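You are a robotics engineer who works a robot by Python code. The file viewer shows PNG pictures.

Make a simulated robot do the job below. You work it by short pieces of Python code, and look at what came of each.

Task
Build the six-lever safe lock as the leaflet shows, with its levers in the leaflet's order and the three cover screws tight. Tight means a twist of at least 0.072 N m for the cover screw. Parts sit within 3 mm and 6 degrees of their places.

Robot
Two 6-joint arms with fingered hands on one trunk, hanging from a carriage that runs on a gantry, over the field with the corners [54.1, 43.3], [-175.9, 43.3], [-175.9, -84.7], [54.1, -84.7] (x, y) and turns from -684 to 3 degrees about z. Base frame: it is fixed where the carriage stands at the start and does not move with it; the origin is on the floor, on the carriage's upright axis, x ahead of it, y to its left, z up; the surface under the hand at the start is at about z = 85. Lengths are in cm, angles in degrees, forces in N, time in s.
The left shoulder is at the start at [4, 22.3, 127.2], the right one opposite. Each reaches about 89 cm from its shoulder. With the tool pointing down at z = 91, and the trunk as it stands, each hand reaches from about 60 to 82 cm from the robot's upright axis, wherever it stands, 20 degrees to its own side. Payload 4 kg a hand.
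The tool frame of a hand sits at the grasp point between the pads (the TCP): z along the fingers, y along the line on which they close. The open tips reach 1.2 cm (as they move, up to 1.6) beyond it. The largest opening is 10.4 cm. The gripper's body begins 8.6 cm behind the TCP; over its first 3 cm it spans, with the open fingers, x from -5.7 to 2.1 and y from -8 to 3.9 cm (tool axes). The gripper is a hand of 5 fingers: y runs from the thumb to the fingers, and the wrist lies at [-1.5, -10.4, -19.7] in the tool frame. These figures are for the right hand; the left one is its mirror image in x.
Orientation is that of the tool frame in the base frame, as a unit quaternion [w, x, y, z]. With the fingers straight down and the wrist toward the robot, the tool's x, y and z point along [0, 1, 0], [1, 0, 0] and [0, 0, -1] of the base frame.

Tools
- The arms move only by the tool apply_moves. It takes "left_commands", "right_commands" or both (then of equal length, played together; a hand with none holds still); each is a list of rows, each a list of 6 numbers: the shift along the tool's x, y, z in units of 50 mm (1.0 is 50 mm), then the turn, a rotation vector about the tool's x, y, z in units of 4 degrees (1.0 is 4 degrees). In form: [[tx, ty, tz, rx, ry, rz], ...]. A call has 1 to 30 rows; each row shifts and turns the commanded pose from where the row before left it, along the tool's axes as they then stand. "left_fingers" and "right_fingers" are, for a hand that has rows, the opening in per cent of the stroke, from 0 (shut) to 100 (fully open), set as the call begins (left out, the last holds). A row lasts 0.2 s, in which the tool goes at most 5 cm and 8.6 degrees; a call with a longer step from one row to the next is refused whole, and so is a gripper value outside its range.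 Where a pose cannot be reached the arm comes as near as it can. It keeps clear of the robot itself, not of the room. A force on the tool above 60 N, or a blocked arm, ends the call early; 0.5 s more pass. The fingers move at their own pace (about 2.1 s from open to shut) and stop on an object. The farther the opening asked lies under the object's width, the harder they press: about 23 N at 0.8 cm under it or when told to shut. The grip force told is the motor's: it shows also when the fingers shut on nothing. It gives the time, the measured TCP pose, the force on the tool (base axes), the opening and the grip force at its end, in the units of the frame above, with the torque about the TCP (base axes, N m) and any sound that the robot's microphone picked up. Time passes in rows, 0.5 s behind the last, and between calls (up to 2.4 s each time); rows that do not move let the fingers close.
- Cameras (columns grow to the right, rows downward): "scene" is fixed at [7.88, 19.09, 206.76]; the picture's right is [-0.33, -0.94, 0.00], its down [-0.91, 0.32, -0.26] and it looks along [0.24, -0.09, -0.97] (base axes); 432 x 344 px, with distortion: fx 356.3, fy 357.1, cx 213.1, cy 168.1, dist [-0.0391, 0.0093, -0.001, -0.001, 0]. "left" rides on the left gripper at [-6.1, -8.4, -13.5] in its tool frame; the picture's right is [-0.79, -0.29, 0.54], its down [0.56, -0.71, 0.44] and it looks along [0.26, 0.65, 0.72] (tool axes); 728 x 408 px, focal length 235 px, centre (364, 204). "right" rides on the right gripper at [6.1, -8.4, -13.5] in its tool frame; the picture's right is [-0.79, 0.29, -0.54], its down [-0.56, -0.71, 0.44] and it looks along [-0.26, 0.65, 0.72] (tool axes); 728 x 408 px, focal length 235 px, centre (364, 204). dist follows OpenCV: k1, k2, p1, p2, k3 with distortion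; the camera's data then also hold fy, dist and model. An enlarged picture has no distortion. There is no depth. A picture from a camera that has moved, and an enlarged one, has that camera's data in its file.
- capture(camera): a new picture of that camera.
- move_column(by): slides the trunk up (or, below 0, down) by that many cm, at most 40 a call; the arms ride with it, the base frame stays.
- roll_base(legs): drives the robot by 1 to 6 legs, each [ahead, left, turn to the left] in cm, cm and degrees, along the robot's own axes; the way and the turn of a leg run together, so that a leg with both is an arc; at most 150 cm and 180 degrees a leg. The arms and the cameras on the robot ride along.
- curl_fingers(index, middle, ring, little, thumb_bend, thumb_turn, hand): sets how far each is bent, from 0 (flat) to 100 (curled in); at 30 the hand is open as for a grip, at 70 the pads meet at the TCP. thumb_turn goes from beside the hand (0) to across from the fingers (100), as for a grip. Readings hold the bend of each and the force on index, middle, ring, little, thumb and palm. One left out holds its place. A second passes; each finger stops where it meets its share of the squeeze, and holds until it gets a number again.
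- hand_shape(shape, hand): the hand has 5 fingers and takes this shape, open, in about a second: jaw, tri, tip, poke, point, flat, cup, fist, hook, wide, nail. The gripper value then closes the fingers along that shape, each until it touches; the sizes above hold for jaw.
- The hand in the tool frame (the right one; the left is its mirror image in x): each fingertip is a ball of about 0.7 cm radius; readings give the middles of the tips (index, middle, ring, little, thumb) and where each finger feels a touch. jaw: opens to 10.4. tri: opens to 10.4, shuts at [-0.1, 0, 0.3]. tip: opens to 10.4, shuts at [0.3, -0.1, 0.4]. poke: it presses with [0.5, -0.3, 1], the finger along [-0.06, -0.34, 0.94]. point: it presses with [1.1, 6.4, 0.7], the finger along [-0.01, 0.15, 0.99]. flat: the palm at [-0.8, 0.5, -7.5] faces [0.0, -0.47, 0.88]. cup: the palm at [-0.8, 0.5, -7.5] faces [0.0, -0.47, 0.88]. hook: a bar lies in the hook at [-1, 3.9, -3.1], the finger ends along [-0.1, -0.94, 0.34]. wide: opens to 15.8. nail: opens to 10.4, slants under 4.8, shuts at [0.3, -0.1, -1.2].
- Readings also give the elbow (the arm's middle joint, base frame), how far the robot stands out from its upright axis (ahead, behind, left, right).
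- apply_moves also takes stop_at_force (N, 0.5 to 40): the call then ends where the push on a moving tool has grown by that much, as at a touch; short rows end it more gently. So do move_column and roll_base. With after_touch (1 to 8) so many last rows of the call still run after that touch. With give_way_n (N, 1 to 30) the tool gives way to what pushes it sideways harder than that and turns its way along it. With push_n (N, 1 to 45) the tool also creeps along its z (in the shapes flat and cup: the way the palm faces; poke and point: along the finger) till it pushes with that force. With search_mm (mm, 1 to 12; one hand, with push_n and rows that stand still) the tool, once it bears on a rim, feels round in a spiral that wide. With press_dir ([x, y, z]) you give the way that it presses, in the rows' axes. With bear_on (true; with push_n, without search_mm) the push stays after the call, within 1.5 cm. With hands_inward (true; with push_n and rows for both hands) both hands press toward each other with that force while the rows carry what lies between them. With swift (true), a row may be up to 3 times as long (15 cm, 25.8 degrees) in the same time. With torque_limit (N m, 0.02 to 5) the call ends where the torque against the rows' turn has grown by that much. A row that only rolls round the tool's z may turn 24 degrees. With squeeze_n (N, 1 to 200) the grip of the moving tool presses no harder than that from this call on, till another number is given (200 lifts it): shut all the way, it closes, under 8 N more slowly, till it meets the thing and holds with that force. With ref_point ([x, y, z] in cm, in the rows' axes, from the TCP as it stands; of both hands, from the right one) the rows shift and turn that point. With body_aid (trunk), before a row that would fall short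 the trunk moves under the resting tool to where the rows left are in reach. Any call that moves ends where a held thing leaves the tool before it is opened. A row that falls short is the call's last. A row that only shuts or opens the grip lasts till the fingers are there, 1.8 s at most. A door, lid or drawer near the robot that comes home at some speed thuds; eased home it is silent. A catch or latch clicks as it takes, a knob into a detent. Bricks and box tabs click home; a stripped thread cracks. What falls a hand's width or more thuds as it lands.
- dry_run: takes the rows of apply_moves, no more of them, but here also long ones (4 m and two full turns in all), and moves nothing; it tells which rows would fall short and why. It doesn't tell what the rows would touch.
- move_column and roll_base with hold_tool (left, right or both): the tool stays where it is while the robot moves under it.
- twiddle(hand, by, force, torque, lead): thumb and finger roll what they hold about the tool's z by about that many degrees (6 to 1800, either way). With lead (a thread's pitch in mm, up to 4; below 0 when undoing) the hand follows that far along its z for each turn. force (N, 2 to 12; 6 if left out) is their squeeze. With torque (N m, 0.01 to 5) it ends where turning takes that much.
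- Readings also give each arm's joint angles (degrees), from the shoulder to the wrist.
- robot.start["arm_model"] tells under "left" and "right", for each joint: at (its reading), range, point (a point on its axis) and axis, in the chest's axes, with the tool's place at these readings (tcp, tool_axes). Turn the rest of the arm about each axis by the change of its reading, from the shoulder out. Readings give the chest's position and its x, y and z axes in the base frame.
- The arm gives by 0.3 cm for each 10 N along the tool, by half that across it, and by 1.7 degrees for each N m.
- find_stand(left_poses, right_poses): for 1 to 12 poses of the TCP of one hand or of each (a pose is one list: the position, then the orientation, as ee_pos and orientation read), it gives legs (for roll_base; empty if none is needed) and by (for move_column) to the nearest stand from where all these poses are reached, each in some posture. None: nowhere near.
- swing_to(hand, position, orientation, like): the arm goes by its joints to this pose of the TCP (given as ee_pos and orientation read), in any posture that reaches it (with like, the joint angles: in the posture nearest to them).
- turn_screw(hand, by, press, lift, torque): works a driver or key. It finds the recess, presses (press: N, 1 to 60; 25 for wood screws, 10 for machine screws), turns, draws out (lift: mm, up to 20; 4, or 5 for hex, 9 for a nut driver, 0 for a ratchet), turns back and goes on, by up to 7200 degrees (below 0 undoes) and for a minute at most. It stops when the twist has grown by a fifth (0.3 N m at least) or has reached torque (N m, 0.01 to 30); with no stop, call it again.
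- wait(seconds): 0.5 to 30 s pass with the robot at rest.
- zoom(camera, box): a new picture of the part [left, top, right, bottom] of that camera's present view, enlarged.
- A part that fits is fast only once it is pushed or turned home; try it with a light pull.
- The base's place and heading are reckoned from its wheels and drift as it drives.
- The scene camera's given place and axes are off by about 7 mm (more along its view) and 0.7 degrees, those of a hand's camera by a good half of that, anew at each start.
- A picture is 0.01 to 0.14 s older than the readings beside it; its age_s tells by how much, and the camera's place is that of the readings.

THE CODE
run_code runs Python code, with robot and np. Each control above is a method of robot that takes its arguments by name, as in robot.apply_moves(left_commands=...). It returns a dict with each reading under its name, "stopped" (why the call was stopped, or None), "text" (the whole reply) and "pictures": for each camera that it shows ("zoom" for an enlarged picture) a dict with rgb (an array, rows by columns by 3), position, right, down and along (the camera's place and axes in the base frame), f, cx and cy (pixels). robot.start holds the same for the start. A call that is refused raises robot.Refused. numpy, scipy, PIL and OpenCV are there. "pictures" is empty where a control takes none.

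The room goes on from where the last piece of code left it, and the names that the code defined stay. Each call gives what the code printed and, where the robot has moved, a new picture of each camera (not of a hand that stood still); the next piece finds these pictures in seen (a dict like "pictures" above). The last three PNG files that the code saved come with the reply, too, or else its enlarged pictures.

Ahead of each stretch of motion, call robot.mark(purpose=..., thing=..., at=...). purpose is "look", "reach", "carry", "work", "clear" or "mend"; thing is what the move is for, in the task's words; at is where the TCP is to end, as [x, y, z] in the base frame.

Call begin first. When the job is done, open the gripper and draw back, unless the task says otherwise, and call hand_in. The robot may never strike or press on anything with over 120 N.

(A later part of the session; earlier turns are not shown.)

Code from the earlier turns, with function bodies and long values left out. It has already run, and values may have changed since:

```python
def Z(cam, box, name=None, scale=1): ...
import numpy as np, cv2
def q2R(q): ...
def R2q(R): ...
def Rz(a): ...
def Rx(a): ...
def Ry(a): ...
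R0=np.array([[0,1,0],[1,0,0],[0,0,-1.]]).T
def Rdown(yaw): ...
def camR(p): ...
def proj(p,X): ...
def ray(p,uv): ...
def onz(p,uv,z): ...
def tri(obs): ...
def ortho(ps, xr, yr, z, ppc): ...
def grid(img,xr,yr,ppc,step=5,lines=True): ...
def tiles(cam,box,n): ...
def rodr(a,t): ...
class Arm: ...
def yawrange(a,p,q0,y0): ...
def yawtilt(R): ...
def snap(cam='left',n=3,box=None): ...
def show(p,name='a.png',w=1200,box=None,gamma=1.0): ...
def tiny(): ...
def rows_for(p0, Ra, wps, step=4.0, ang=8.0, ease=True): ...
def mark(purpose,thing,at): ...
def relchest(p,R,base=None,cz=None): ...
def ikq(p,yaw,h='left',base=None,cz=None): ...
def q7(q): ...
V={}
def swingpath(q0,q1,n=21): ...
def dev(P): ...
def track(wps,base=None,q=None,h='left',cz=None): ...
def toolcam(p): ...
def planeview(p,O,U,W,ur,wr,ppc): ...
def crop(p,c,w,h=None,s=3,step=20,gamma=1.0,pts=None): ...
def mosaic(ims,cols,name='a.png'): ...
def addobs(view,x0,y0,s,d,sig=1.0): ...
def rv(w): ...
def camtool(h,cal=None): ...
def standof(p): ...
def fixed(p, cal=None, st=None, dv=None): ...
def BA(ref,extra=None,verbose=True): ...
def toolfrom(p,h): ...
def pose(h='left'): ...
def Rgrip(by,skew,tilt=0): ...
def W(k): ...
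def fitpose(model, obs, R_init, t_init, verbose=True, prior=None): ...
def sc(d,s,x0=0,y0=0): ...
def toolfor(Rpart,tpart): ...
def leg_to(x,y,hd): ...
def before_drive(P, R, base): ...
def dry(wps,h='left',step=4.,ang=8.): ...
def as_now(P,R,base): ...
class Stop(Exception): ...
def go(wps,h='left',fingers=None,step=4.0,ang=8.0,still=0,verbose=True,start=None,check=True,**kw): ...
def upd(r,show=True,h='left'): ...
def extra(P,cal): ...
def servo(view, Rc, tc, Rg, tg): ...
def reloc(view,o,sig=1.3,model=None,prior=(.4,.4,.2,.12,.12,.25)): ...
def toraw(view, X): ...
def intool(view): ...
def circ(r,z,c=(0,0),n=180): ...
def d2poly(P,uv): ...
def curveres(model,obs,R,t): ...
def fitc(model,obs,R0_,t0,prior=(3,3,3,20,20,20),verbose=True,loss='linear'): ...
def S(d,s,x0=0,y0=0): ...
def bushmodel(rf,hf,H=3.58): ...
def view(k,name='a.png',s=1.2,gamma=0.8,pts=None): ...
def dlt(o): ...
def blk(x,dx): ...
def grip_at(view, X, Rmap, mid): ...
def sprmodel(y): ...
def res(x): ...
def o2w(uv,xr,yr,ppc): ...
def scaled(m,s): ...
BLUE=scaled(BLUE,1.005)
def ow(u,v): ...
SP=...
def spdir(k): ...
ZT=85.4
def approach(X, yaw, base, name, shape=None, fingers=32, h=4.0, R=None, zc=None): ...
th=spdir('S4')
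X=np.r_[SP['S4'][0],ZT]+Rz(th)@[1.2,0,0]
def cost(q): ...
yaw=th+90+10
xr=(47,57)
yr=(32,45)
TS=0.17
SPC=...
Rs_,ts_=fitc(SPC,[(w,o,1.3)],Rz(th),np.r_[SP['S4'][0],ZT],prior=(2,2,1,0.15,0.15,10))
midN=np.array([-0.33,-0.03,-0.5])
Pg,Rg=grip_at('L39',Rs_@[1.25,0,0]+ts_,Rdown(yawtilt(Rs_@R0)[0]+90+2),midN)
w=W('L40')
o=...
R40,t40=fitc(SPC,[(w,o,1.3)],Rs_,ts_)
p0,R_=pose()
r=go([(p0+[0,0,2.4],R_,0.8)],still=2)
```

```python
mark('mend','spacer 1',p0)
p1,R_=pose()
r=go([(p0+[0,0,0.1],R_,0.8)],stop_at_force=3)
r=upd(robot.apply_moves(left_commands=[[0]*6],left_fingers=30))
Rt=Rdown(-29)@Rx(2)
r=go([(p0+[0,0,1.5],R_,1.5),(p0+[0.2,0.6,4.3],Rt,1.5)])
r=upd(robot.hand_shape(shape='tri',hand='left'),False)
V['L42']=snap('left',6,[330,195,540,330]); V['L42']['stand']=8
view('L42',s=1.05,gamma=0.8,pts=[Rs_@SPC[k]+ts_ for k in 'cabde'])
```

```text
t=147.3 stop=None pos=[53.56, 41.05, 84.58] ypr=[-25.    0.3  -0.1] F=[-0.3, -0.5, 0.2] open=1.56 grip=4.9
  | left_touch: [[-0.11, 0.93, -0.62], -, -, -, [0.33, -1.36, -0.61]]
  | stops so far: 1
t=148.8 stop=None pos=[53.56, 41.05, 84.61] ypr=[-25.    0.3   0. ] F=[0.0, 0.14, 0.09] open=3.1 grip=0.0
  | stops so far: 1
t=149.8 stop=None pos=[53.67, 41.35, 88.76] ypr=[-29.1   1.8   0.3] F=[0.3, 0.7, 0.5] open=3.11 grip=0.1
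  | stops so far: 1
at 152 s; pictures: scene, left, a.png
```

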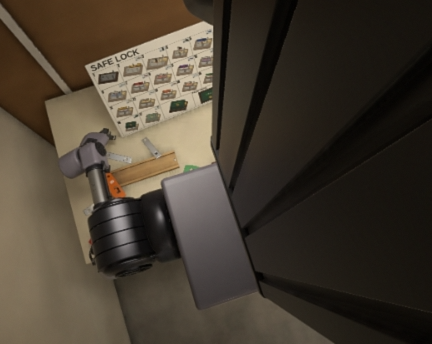

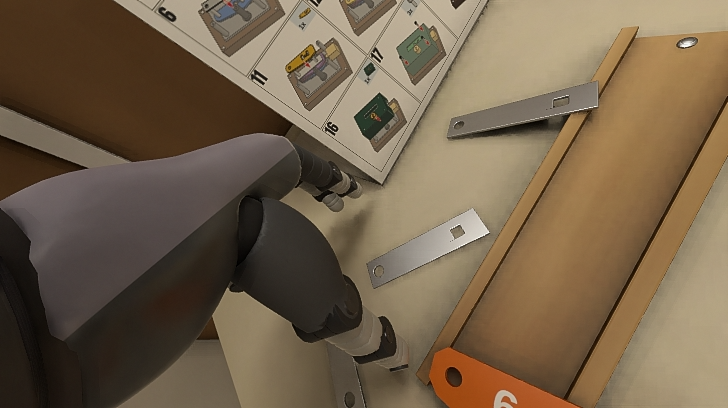

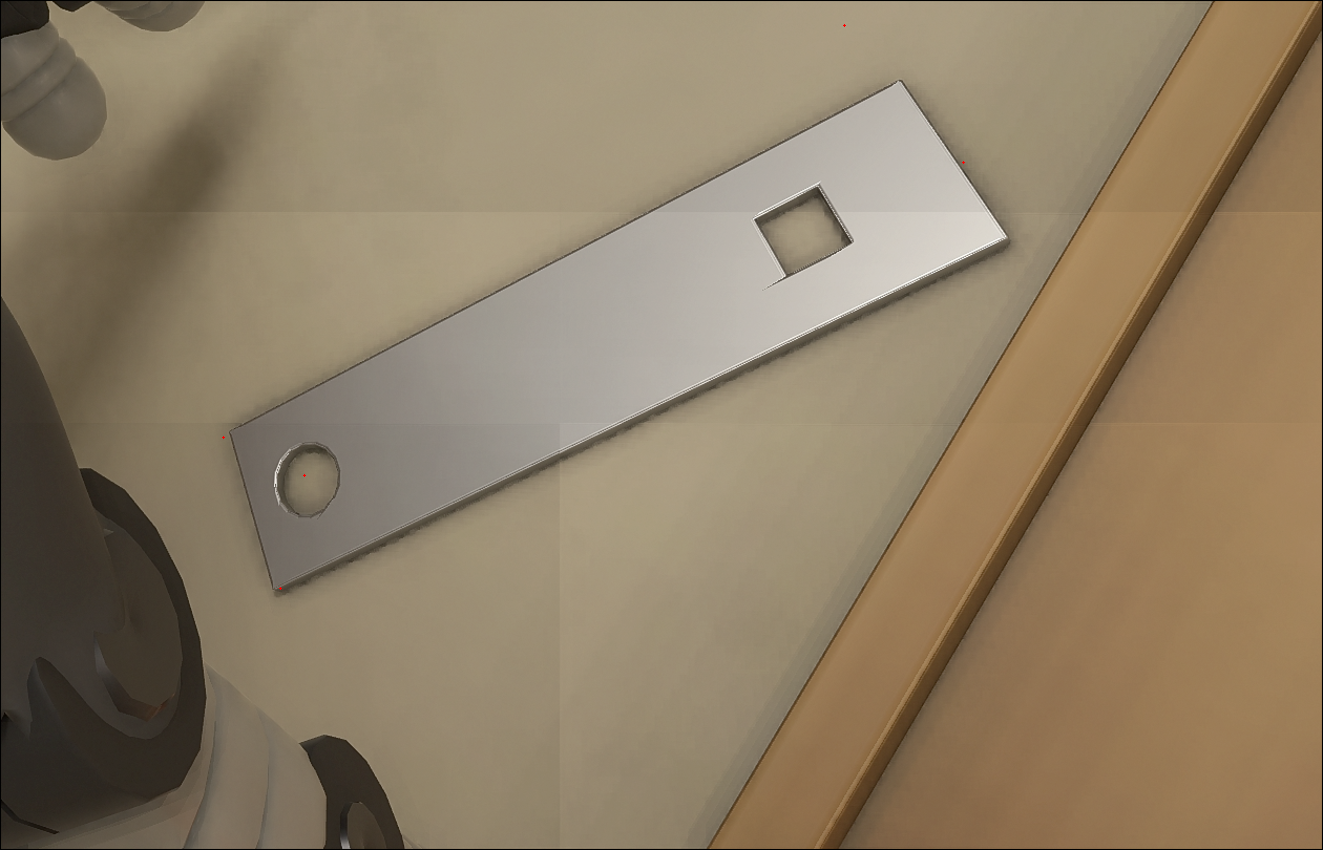

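```python
w=W('L42')
o=S(dict(b=(900,80),d=(1007,237),a=(230,432),e=(274,589),c=(306,480),q1=(754,219),q2=(820,184),q3=(854,241),q4=(786,277)),1.05)
Rs_,ts_=fitc(SPC,[(w,o,1.3)],Rz(th),np.r_[SP['S4'][0],ZT],prior=(2,2,1,0.15,0.15,10))
def flatgrip(view,Rp,tp,u=0.65,v=0.0,dyaw=0.0,roll=2.0):
    # tri grip: nail ends (tool z 0.72 in the camera's frame) at the part's underside
    Rm=Rp@Rz(90+dyaw)@R0@Rx(roll)
    return grip_at(view,Rp@[u,v,0]+tp,Rm,[0.08,-0.12,0.72])
Pg,Rg=flatgrip('L42',Rs_,ts_); print(Pg-V['L42']['tp'],yawtilt(Rg))
mark('reach','spacer 1',Pg)
p0,_=pose()
r=go([(Pg+[0,0,1.8],Rg,0.2),(Pg+[0,0,0.5],Rg,0.6)],ang=3,fingers=24)
r=go([(Pg+[0,0,-0.5],Rg,0.2)],stop_at_force=2.5)
print(r['left_finger forces'],pose()[0]-Pg)
r=upd(robot.apply_moves(left_commands=[[0]*6]*3,left_fingers=0,squeeze_n=12,push_n=3)); print(r['left_fingertips'],r['left_finger forces'])
p0,R_=pose()
mark('carry','spacer 1',[33.7,3,90])
r=go([(p0+[0,0,1.6],R_,0.8)],still=2); print(r['left_finger forces'])
V['L43']=snap('left',6,[320,175,530,310]); V['L43']['stand']=8
view('L43',s=1.05,gamma=0.8,pts=[[0,0,0]])
```

```text
t [53.962 41.999 85.409] ypr [-123.104   -0.014   -0.013] rms 0.55 max 1.2 sd [0.01 0.01 0.03 0.15 0.15 0.1 ]
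[-0.071 -0.069 -2.628] [-33.104   2.013  -0.014]
t=153.9 stop=None pos=[53.86, 41.35, 86.69] ypr=[-33.1   2.1  -0.3] F=[-0.1, -0.9, -1.2] open=2.59 grip=0.1
  | stops so far: 1
t=155.3 stop=stopped in row 5 (left hand): the force on the tool changed by as much as was asked; the commanded pose now lies on the row's line, as far along as the tool got pos=[53.87, 41.44, 86.16] ypr=[-33.1   2.1  -0.3] F=[-0.5, -0.1, 1.7] open=2.62 grip=0.0
  | left_touch: [[-1.1, 2.01, 1.17], [1.18, 1.79, 1.19], -, -, -]
  | stops so far: 1
  | stopped in row 5 (left hand): the force on the tool changed by as much as was asked; the commanded pose now lies on the row's line, as far along as the tool got
[1.1, 0.8, 0.1, 0.1, 0.0, 0.1] [0.074 0.117 0.201]
t=157.3 stop=stopped in row 2 (left hand): the held thing left the tool; the commanded pose is now the measured one pos=[53.84, 41.45, 86.16] ypr=[-33.1   2.1  -0.3] F=[0.23, 0.96, 0.96] open=0.01 grip=11.4
  | stops so far: 1
  | stopped in row 2 (left hand): the held thing left the tool; the commanded pose is now the measured one
[[-0.64, 0.39, 0.42], [1.05, 0.09, 0.22], [2.64, -0.58, -6.32], [4.22, -0.92, -6.86], [0.06, -0.44, 0.21]] [0.0, 0.0, 0.0, 0.0, 0.0, 0.0]
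t=158.2 stop=None pos=[53.8, 41.44, 87.86] ypr=[-32.9   2.3  -0.3] F=[-0.03, 0.08, 0.27] open=0.01 grip=12.2
  | stops so far: 1
[0.0, 0.0, 0.1, 0.0, 0.0, 0.1]
at 158 s; pictures: scene, left, a.png
```

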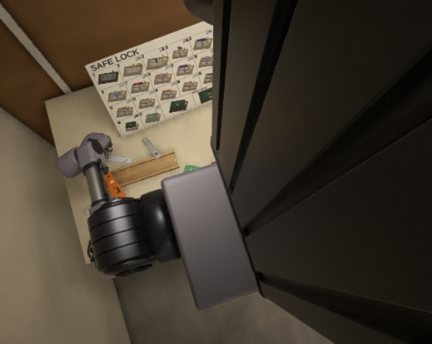

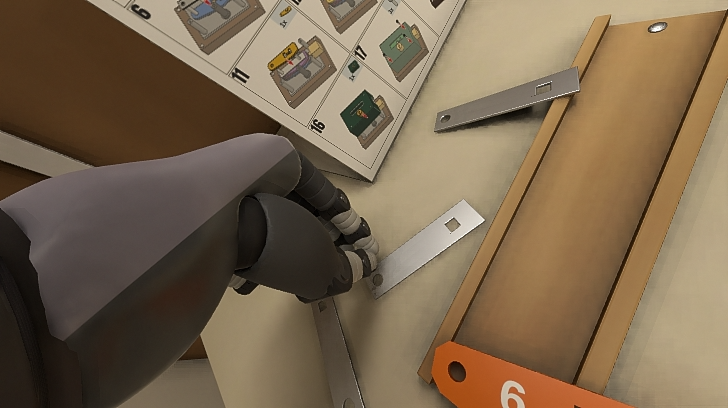

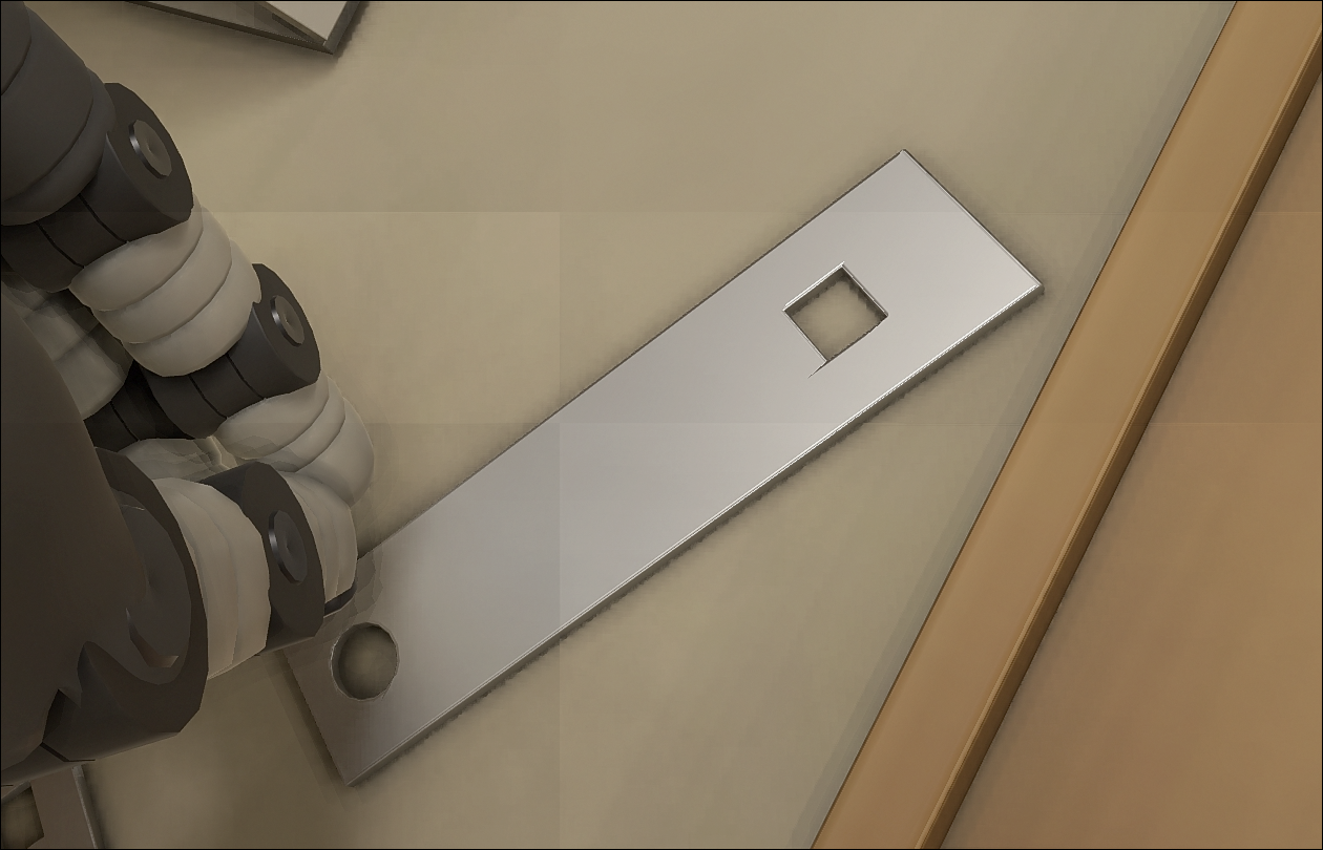

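```python
w=W('L43')
o=S(dict(b=(903,149),d=(1043,287),e=(346,783),c=(364,661),q1=(783,309),q2=(843,262),q3=(888,316),q4=(828,361)),1.05)
Rs_,ts_=fitc(SPC,[(w,o,1.3)],Rz(th),np.r_[SP['S4'][0],ZT],prior=(2,2,1,0.15,0.15,10))
Pg,Rg=flatgrip('L43',Rs_,ts_,roll=-0.7); print(Pg-V['L43']['tp'],yawtilt(Rg))
mark('mend','spacer 1',Pg)
r=go([(Pg+[0,0,0.9],Rg,0.2)],ang=2,fingers=24)
r=go([(Pg+[0,0,-0.5],Rg,0.22)],stop_at_force=3.5)
print(r['left_finger forces'],pose()[0]-Pg)
r=upd(robot.apply_moves(left_commands=[[0]*6]*3,push_n=4)); print(r['left_finger forces'],r['left_fingertips'])
```

```text
t [53.263 42.541 85.414] ypr [-117.027   -0.061    0.049] rms 0.97 max 2.4 sd [0.01 0.01 0.03 0.15 0.15 0.11]
[-0.788  0.369 -1.78 ] [-27.026  -0.749  -0.061]
t=159.9 stop=None pos=[52.89, 41.89, 86.98] ypr=[-26.8  -0.7  -0.3] F=[0.1, 0.2, -0.2] open=2.43 grip=0.0
  | stops so far: 1
t=161.7 stop=stopped in row 6 (left hand): the force on the tool changed by as much as was asked; the commanded pose now lies on the row's line, as far along as the tool got pos=[53.09, 41.93, 86.25] ypr=[-27.1  -0.7  -0.3] F=[0.1, 0.5, 0.7] open=2.45 grip=0.0
  | left_touch: [-, -, -, -, [-0.36, -2.44, 1.2]]
  | stops so far: 1
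  | stopped in row 6 (left hand): the force on the tool changed by as much as was asked; the commanded pose now lies on the row's line, as far along as the tool got
[0.0, 0.0, 0.0, 0.0, 0.4, 0.0] [0.084 0.041 0.097]
t=162.5 stop=None pos=[53.07, 41.97, 86.23] ypr=[-26.9  -0.7  -0.3] F=[-0.16, -0.22, 3.34] open=2.46 grip=0.1
  | left_touch: [-, -, -, -, [-0.42, -2.42, 1.22]]
  | stops so far: 1
[0.0, 0.0, 0.0, 0.0, 4.5, 0.0] [[-0.66, 2.02, 0.39], [0.89, 1.94, 0.38], [2.58, -0.69, -5.46], [4.21, -1.02, -6.14], [-0.06, -1.97, 0.29]]
at 163 s; pictures: scene, left
```

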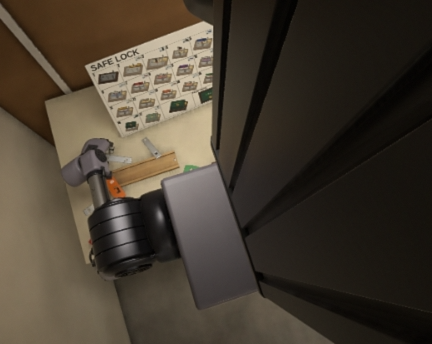

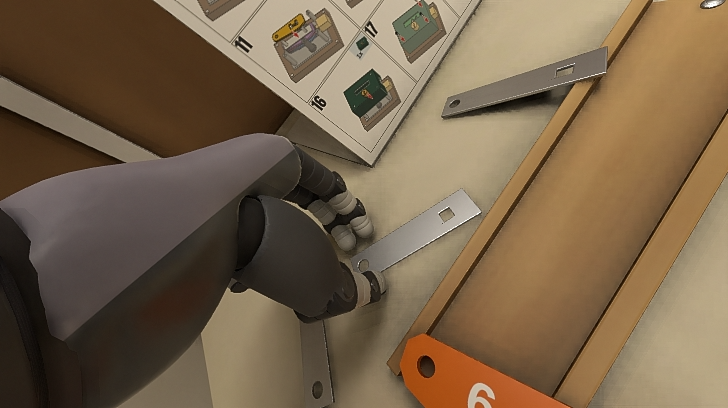

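```python
r=upd(robot.apply_moves(left_commands=[[0,0,0,0.3,0,0]]+[[0]*6]*4,left_fingers=15,push_n=5)); print(r['left_finger forces'],r['left_fingertips'])
p=Z('left',[335,215,425,305],'a.png',1.5)
```

```text
t=164.0 stop=None pos=[53.09, 41.77, 86.19] ypr=[-27.1   0.2   0.3] F=[-1.18, -0.24, 4.36] open=1.6 grip=5.6
  | left_touch: [-, [1.1, 1.1, 0.98], -, -, [0.22, -1.07, 1.02]]
  | stops so far: 1
[0.1, 3.6, 0.1, 0.0, 5.8, 0.0] [[-0.71, 1.31, 0.28], [0.98, 1.36, 0.29], [2.63, -0.77, -6.31], [4.2, -0.93, -6.74], [0.01, -1.0, 0.2]]
at 164 s; pictures: scene, left, a.png
```

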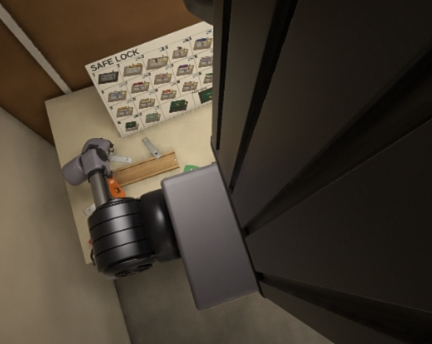

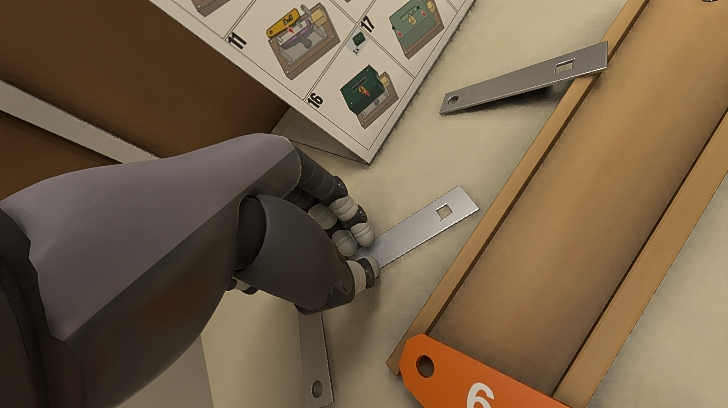

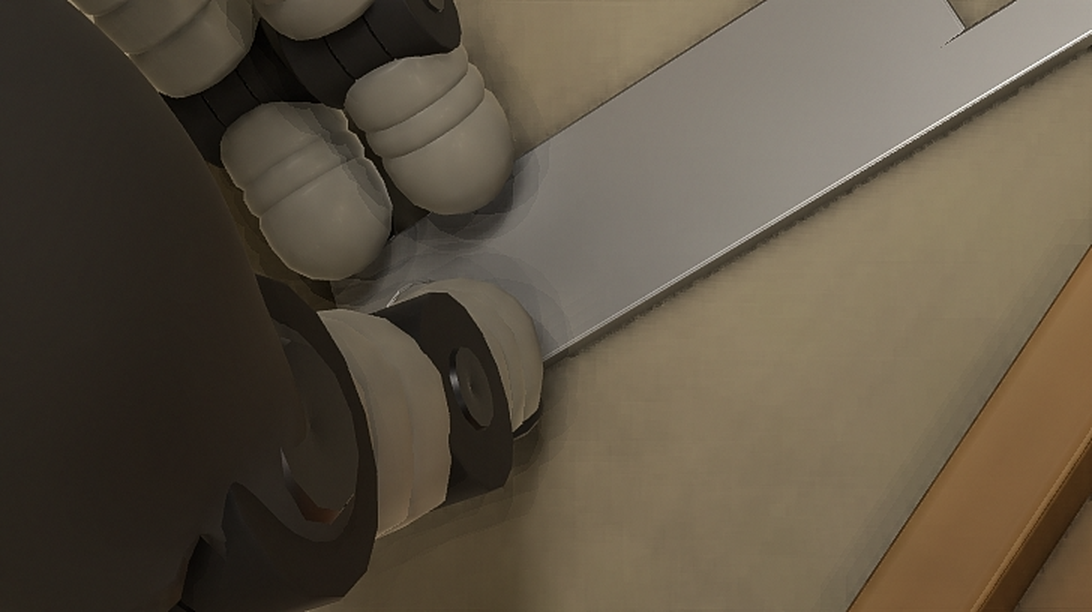

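```python
r=upd(robot.apply_moves(left_commands=[[0]*6]*2,left_fingers=0,squeeze_n=6,push_n=5)); print(r['left_fingertips'],r['left_finger forces'])
if not r['stopped'] and r['left_opening']>0.6:
    p0,R_=pose(); mark('carry','spacer 1',[33.7,3,90])
    r=go([(p0+[0,0,1.6],R_,0.8)],still=2); print(r['left_finger forces'])
V['L44']=snap('left',6,[320,175,530,310]); V['L44']['stand']=8
view('L44',s=1.05,gamma=0.8,pts=[[0,0,0]])
```

```text
t=164.6 stop=None pos=[53.1, 41.77, 86.2] ypr=[-27.1   0.3   0.2] F=[-1.63, -0.66, 5.41] open=1.64 grip=6.5
  | left_touch: [[-0.97, 1.26, 1.08], [1.0, 1.11, 1.04], -, -, [0.33, -1.09, 0.98]]
  | stops so far: 1
[[-0.68, 1.41, 0.3], [0.98, 1.36, 0.29], [2.71, -0.53, -6.51], [4.24, -0.79, -7.02], [0.01, -1.0, 0.2]] [1.7, 2.0, 0.0, 0.0, 2.5, 0.0]
t=165.9 stop=stopped in row 4 (left hand): the held thing left the tool; the commanded pose is now the measured one pos=[53.0, 41.65, 87.46] ypr=[-26.8   0.5   0.1] F=[-0.3, -0.15, 0.32] open=0.77 grip=0.1
  | stops so far: 1
  | stopped in row 4 (left hand): the held thing left the tool; the commanded pose is now the measured one
[0.0, 0.0, 0.0, 0.0, 0.1, 0.1]
at 166 s; pictures: scene, left, a.png
```

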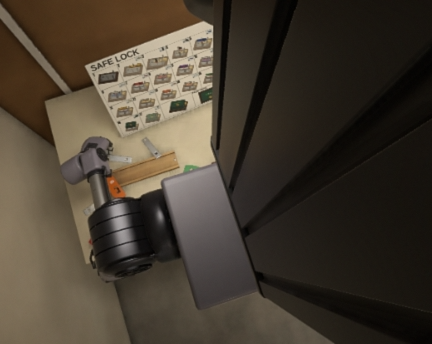

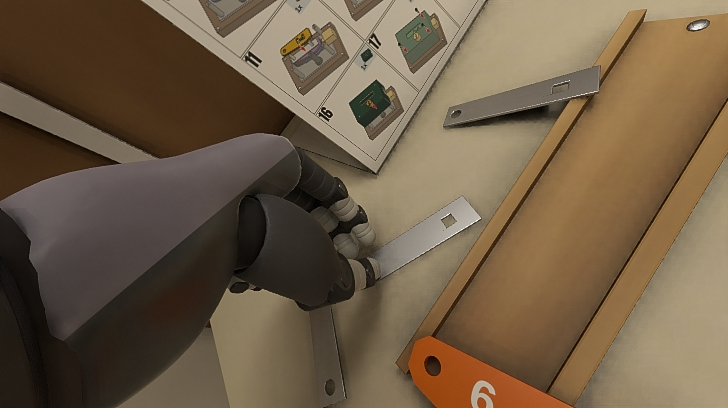

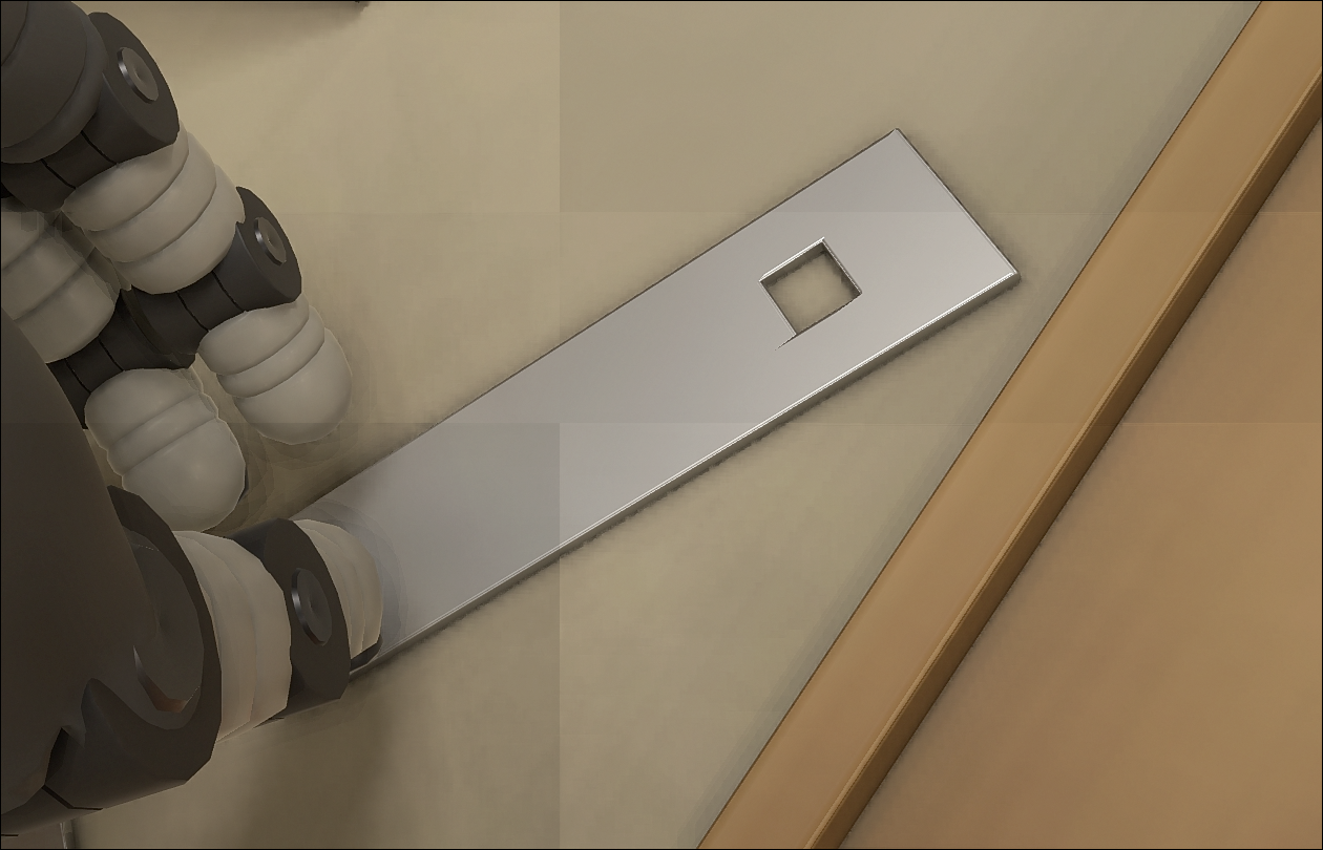

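```python
w=W('L44')
o=S(dict(b=(896,128),d=(1018,273),q1=(760,279),q2=(824,237),q3=(862,293),q4=(797,335),near=[(500,582),(800,403)],far=[(400,447),(650,289)]),1.05)
Rs_,ts_=fitc(SPC,[(w,o,1.3)],Rz(th),np.r_[SP['S4'][0],ZT],prior=(2,2,1,0.15,0.15,10))
UC=3.87; com=Rs_@[UC,0,0]+ts_; print(com,'rail edge at 48.2; room',(com[0]-48.15)/abs((Rs_@[0,1,0])[0]))
Pg,Rg=flatgrip('L44',Rs_,ts_,u=UC+0.1,v=0.6,roll=-1.5)
mark('mend','spacer 1',Pg)
r=go([(Pg+[0,0,1.0],Rg,0.6)],fingers=30,still=2,verbose=False)
r=go([(Pg+[0,0,-0.4],Rg,0.25)],stop_at_force=2.5); print(r['left_finger forces'])
p0,R_=pose(); dv=Rg[:,1].copy(); dv[2]=0
r=go([(p0+dv*2.6,R_,0.5)],push_n=1.5)
p0,R_=pose()
r=go([(p0-dv*0.5+[0,0,1],R_,1.0),(p0-dv*2.6+[0,0,3.2],Rdown(-27),1.5)])
upd(robot.hand_shape(shape='nail',hand='left'),False)
V['L45']=snap('left',6,[330,195,540,330]); V['L45']['stand']=8
view('L45',s=1.05,gamma=0.8,pts=[Rs_@SPC[k]+ts_ for k in 'cabde'])
```

```text
t [53.24  42.363 85.414] ypr [-116.292   -0.013   -0.008] rms 0.83 max 2.2 sd [0.03 0.02 0.07 0.15 0.15 0.15]
[51.525 38.894 85.415] rail edge at 48.2; room 3.764820256796204
t=169.3 stop=stopped in row 5 (left hand): the force on the tool changed by as much as was asked; the commanded pose now lies on the row's line, as far along as the tool got pos=[52.12, 38.46, 86.21] ypr=[-25.8  -1.4  -0.1] F=[0.3, -0.1, 0.7] open=3.1 grip=0.1
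  | left_touch: [-, -, -, -, [-0.45, -2.69, 1.18]]
  | stops so far: 1
  | stopped in row 5 (left hand): the force on the tool changed by as much as was asked; the commanded pose now lies on the row's line, as far along as the tool got
[0.0, 0.0, 0.0, 0.0, 0.7, 0.0]
t=170.9 stop=None pos=[54.44, 37.3, 86.43] ypr=[-25.8  -1.3  -0.1] F=[-0.2, 0.4, 3.5] open=3.09 grip=0.1
  | left_touch: [-, -, -, -, [-0.15, -2.49, 1.12]]
  | stops so far: 1
t=173.0 stop=None pos=[51.9, 38.4, 89.5] ypr=[-27.1   0.1  -0.2] F=[0.7, -0.2, 0.7] open=3.11 grip=0.1
  | stops so far: 1
at 174 s; pictures: scene, left, a.png
```

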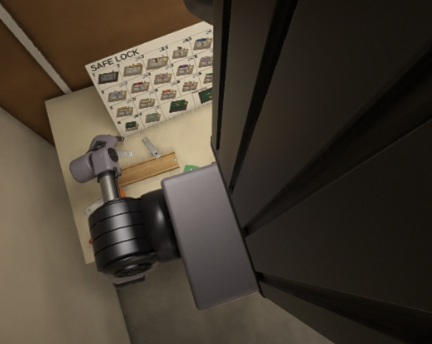

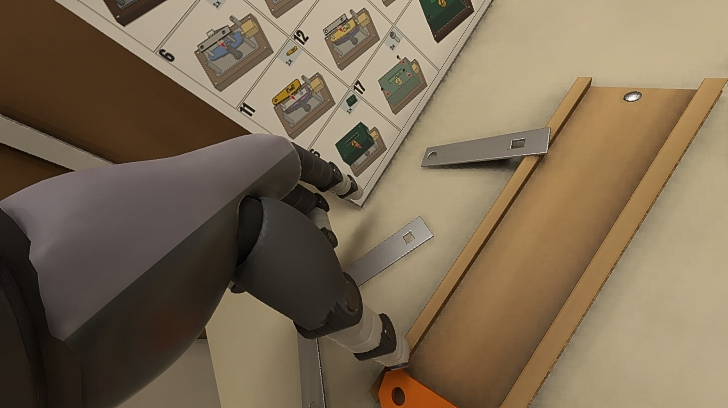

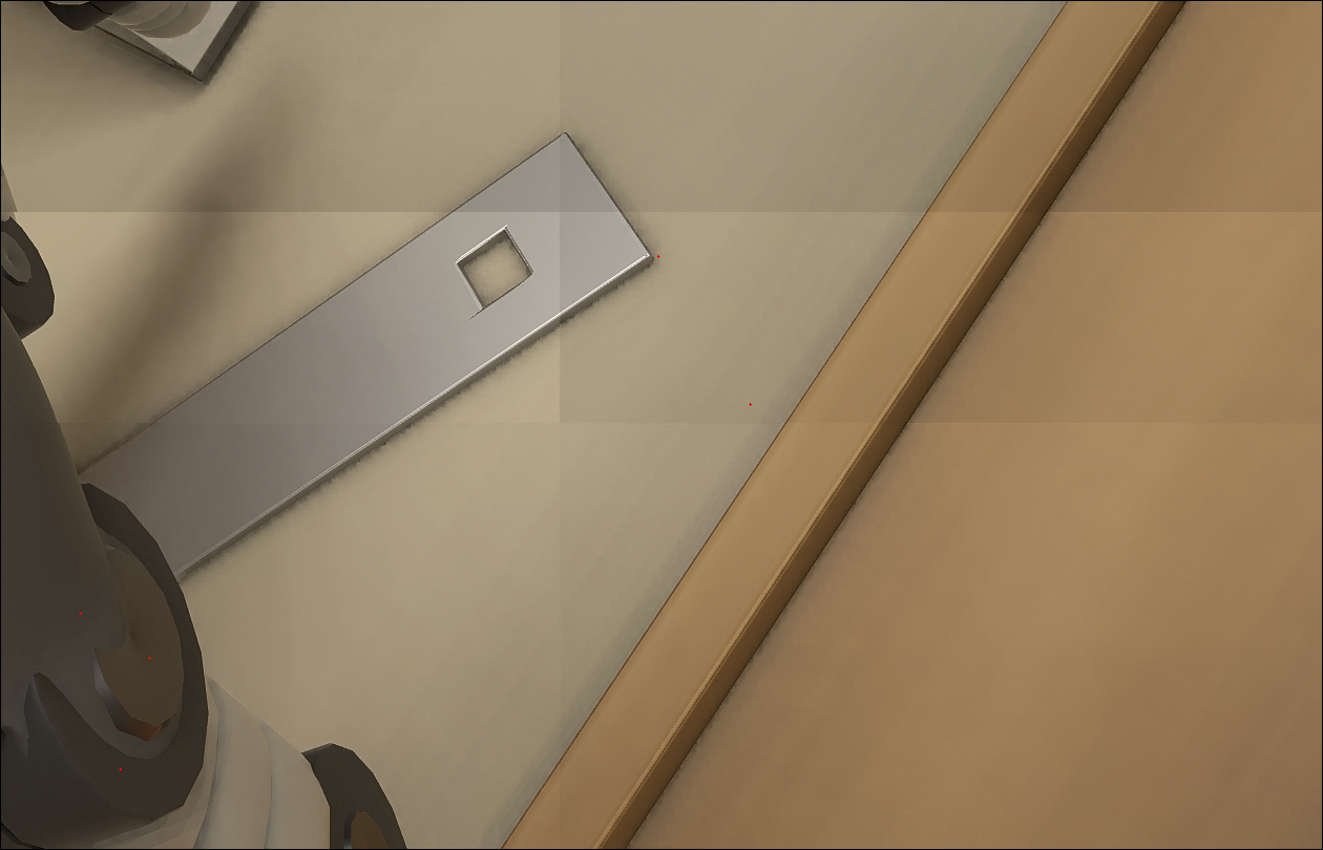

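```python
import glob
import inspect
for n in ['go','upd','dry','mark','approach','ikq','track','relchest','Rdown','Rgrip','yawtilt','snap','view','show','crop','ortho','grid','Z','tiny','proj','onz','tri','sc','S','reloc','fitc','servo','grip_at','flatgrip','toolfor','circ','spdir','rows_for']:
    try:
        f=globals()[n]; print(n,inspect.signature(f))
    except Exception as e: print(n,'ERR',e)
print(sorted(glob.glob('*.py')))
sh=lambda M:{k:(np.round(v,2).tolist() if np.size(v)<=6 else np.shape(v)) for k,v in M.items()}
print(sh(SPC)); print(sh(BLUE))
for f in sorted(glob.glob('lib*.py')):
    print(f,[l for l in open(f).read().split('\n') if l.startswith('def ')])
```

```text
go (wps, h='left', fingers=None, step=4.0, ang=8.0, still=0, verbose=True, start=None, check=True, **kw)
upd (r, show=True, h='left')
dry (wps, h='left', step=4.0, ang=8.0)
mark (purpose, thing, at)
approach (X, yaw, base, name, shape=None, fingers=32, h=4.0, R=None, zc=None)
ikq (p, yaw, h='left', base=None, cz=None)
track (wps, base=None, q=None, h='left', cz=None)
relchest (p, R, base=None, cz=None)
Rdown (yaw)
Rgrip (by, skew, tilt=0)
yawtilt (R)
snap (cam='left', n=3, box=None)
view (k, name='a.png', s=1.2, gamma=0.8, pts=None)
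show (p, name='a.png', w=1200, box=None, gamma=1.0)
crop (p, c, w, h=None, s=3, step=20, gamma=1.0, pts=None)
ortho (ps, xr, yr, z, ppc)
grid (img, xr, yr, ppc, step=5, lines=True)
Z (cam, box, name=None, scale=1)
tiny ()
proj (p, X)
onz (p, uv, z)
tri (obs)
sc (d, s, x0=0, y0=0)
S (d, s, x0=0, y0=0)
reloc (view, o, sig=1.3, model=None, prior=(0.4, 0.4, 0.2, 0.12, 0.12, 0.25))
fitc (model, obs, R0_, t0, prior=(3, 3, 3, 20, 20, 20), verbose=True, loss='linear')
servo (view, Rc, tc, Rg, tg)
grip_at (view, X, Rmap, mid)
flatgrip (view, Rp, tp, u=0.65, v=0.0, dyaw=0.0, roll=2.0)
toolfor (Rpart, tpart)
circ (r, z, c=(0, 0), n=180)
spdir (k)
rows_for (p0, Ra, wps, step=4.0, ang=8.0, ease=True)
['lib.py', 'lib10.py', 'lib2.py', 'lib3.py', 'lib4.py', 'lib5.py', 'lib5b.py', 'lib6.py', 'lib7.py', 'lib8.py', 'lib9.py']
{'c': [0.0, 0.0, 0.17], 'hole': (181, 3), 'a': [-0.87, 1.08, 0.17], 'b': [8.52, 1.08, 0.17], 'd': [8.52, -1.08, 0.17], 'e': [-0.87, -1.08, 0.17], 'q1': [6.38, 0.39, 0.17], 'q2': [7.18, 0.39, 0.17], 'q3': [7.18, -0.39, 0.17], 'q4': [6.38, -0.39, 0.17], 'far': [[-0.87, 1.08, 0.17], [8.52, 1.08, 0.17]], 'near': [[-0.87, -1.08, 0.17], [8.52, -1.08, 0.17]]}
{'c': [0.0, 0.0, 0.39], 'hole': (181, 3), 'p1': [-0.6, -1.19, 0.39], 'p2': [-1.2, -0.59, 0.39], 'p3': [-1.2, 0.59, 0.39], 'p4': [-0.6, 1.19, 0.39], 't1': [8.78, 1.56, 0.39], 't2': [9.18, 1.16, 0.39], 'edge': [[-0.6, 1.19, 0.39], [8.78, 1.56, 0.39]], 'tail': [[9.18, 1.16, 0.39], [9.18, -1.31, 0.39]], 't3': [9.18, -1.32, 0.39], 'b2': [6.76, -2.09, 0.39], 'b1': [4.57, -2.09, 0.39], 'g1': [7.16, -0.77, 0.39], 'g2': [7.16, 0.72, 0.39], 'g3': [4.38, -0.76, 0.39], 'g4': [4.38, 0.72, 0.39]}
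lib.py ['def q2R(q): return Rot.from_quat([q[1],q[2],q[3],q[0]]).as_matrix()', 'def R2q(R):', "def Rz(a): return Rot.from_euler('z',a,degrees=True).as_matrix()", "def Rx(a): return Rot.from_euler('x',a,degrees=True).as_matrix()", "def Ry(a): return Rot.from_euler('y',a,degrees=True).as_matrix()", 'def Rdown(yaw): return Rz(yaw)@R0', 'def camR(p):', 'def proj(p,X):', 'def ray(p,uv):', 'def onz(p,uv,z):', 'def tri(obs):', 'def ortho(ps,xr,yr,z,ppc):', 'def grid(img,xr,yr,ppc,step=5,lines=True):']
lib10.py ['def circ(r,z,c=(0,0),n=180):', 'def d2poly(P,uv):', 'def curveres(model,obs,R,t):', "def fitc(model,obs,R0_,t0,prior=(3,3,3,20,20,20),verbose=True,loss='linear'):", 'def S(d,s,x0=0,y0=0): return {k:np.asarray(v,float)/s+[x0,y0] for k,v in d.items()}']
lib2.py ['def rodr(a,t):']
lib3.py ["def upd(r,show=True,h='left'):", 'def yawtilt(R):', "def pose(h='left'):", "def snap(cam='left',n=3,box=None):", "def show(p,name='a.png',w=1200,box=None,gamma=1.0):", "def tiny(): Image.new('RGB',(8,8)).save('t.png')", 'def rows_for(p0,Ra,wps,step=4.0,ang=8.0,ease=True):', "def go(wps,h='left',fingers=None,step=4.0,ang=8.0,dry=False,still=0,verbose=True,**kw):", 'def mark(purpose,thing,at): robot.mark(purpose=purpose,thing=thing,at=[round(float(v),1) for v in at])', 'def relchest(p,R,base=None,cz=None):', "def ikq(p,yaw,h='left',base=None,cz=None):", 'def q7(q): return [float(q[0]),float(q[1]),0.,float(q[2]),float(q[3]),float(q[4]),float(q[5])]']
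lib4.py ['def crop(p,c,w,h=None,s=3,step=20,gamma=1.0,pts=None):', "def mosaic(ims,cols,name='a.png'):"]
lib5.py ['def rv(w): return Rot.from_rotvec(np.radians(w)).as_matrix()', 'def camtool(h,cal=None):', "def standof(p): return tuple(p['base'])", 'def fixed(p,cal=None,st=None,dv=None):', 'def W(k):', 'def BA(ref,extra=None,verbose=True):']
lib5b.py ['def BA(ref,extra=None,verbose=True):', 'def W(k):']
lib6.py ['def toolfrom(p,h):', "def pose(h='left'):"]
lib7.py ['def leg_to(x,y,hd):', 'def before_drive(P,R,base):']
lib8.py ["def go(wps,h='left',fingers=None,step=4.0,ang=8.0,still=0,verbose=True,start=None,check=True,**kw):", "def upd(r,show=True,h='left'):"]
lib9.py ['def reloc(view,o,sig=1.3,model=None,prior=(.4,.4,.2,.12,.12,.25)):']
at 174 s; pictures: none, as the robot has not moved
```

```python
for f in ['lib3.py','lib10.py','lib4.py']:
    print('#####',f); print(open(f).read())
import dis
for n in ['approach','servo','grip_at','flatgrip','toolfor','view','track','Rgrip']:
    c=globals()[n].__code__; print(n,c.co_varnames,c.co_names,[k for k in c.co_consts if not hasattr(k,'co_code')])
view('L45',s=1.05)
```

```text
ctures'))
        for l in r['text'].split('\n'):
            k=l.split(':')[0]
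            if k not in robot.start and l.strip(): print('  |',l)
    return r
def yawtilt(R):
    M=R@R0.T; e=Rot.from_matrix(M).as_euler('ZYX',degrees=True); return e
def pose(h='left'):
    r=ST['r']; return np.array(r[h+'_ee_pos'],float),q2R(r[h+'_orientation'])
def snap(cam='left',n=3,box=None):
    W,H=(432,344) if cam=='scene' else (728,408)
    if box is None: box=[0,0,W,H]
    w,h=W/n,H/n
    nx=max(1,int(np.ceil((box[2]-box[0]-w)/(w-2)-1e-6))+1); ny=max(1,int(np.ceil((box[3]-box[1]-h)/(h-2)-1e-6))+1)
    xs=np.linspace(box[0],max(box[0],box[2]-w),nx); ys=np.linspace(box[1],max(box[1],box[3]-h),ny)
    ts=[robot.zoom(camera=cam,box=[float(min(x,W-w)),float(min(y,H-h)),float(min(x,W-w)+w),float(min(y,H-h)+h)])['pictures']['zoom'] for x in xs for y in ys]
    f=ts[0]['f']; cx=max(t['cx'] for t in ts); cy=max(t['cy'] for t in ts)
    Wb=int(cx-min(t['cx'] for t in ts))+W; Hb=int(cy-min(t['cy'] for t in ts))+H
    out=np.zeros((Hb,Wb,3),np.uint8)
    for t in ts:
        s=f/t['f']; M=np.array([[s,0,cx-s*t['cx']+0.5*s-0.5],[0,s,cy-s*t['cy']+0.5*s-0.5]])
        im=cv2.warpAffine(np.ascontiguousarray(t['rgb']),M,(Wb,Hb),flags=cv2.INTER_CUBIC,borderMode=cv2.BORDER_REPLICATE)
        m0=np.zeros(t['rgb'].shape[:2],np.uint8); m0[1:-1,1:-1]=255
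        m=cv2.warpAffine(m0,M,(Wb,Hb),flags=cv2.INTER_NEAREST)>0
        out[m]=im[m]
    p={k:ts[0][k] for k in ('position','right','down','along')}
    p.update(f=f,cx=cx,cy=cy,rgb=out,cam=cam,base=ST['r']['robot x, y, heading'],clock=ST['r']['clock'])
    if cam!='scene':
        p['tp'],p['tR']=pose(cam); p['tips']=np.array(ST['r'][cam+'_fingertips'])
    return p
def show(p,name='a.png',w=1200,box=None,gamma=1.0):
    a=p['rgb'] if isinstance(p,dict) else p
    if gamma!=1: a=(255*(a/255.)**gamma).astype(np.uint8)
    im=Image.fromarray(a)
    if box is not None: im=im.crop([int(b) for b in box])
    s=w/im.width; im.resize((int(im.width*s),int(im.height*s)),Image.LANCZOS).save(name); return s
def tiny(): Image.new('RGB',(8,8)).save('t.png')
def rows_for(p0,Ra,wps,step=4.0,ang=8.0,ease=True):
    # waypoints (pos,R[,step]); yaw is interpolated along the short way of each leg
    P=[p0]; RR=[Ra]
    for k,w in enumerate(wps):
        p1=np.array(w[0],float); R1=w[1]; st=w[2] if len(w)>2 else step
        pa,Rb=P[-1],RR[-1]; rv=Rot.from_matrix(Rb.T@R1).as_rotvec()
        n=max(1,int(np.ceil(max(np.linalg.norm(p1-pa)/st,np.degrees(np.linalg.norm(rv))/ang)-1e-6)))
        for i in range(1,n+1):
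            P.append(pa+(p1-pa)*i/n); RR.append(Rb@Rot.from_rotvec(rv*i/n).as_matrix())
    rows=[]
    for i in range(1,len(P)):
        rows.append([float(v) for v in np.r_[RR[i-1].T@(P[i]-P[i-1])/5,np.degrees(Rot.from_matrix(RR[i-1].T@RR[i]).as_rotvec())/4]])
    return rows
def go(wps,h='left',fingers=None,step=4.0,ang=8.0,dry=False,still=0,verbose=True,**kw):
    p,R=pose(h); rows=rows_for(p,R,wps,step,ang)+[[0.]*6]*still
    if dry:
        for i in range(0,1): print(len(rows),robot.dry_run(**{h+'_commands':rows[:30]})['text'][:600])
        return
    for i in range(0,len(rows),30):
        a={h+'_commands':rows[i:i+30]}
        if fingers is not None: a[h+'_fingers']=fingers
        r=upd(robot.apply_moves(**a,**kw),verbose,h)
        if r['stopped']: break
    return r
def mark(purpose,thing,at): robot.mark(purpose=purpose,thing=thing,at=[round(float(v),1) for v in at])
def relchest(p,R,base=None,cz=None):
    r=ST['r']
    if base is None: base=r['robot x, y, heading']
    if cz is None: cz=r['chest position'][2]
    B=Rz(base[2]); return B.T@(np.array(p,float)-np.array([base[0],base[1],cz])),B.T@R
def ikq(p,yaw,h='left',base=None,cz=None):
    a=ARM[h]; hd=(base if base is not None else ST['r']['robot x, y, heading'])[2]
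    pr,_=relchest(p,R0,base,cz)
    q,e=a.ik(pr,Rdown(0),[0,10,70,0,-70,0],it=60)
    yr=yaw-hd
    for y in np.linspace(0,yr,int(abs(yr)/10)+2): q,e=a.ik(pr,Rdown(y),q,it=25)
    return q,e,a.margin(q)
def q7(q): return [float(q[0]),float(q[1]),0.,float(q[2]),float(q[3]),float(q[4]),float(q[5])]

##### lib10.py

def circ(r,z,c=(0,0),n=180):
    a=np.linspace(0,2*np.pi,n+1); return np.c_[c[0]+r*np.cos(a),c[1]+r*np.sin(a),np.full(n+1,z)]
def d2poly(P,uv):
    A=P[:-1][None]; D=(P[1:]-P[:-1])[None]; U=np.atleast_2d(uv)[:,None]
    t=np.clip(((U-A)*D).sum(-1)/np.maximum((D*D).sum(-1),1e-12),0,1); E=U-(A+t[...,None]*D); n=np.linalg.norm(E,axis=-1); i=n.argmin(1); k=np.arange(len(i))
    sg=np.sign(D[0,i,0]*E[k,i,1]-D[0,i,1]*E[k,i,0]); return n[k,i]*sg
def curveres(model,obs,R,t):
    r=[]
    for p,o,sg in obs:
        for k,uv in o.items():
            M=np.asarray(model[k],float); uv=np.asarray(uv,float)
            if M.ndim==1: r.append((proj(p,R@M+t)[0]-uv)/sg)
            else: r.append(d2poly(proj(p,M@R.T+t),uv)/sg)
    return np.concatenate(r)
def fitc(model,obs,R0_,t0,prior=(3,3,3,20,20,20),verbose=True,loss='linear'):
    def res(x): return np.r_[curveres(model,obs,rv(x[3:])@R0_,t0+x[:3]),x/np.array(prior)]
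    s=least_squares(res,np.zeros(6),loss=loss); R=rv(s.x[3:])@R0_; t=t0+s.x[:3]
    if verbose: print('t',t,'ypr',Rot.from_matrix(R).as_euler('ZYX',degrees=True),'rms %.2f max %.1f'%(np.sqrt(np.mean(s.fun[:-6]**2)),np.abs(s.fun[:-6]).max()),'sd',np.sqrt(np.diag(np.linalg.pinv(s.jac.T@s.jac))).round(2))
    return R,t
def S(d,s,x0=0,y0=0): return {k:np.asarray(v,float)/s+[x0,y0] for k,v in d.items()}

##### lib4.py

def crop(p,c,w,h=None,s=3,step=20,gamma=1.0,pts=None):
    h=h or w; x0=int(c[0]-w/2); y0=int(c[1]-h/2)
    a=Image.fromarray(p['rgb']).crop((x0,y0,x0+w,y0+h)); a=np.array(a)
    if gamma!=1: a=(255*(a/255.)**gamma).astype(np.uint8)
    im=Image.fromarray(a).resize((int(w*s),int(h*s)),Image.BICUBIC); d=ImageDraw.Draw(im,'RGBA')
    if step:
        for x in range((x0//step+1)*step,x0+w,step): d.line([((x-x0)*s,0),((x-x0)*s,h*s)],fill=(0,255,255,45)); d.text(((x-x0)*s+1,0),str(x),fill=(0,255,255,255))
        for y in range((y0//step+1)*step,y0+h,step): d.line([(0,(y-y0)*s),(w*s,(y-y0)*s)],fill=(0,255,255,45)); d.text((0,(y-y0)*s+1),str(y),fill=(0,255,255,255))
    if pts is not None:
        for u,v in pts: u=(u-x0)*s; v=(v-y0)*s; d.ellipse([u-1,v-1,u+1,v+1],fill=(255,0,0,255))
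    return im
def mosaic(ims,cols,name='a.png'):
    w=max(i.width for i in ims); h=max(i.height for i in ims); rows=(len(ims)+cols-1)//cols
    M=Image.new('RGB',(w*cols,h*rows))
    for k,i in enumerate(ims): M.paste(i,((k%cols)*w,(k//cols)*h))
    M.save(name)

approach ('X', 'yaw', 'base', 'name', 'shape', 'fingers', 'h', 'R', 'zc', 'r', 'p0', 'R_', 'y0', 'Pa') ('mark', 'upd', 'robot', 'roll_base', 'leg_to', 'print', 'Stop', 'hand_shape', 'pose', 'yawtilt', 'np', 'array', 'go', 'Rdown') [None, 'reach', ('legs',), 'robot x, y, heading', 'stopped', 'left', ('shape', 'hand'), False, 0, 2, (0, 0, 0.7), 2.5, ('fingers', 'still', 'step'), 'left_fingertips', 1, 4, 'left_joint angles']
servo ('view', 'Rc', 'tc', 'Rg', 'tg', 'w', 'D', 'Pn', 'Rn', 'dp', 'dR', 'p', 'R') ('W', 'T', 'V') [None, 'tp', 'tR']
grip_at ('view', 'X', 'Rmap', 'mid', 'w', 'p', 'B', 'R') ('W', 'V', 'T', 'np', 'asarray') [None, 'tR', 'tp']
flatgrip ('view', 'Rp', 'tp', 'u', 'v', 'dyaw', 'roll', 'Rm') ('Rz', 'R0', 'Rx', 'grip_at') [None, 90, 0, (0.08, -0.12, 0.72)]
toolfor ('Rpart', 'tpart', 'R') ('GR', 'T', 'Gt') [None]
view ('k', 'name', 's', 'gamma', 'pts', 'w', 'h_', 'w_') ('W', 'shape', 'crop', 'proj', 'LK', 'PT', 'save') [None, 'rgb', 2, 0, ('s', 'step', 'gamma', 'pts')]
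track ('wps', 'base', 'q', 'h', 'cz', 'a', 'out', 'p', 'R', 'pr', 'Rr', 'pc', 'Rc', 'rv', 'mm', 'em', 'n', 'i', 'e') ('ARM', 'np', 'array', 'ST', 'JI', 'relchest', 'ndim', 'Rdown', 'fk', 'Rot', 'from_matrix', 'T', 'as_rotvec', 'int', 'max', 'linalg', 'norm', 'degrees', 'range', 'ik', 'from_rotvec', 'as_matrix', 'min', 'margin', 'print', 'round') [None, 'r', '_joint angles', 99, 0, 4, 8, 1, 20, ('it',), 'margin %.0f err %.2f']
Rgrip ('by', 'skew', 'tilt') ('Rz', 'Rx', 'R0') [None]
at 174 s; pictures: a.png
```

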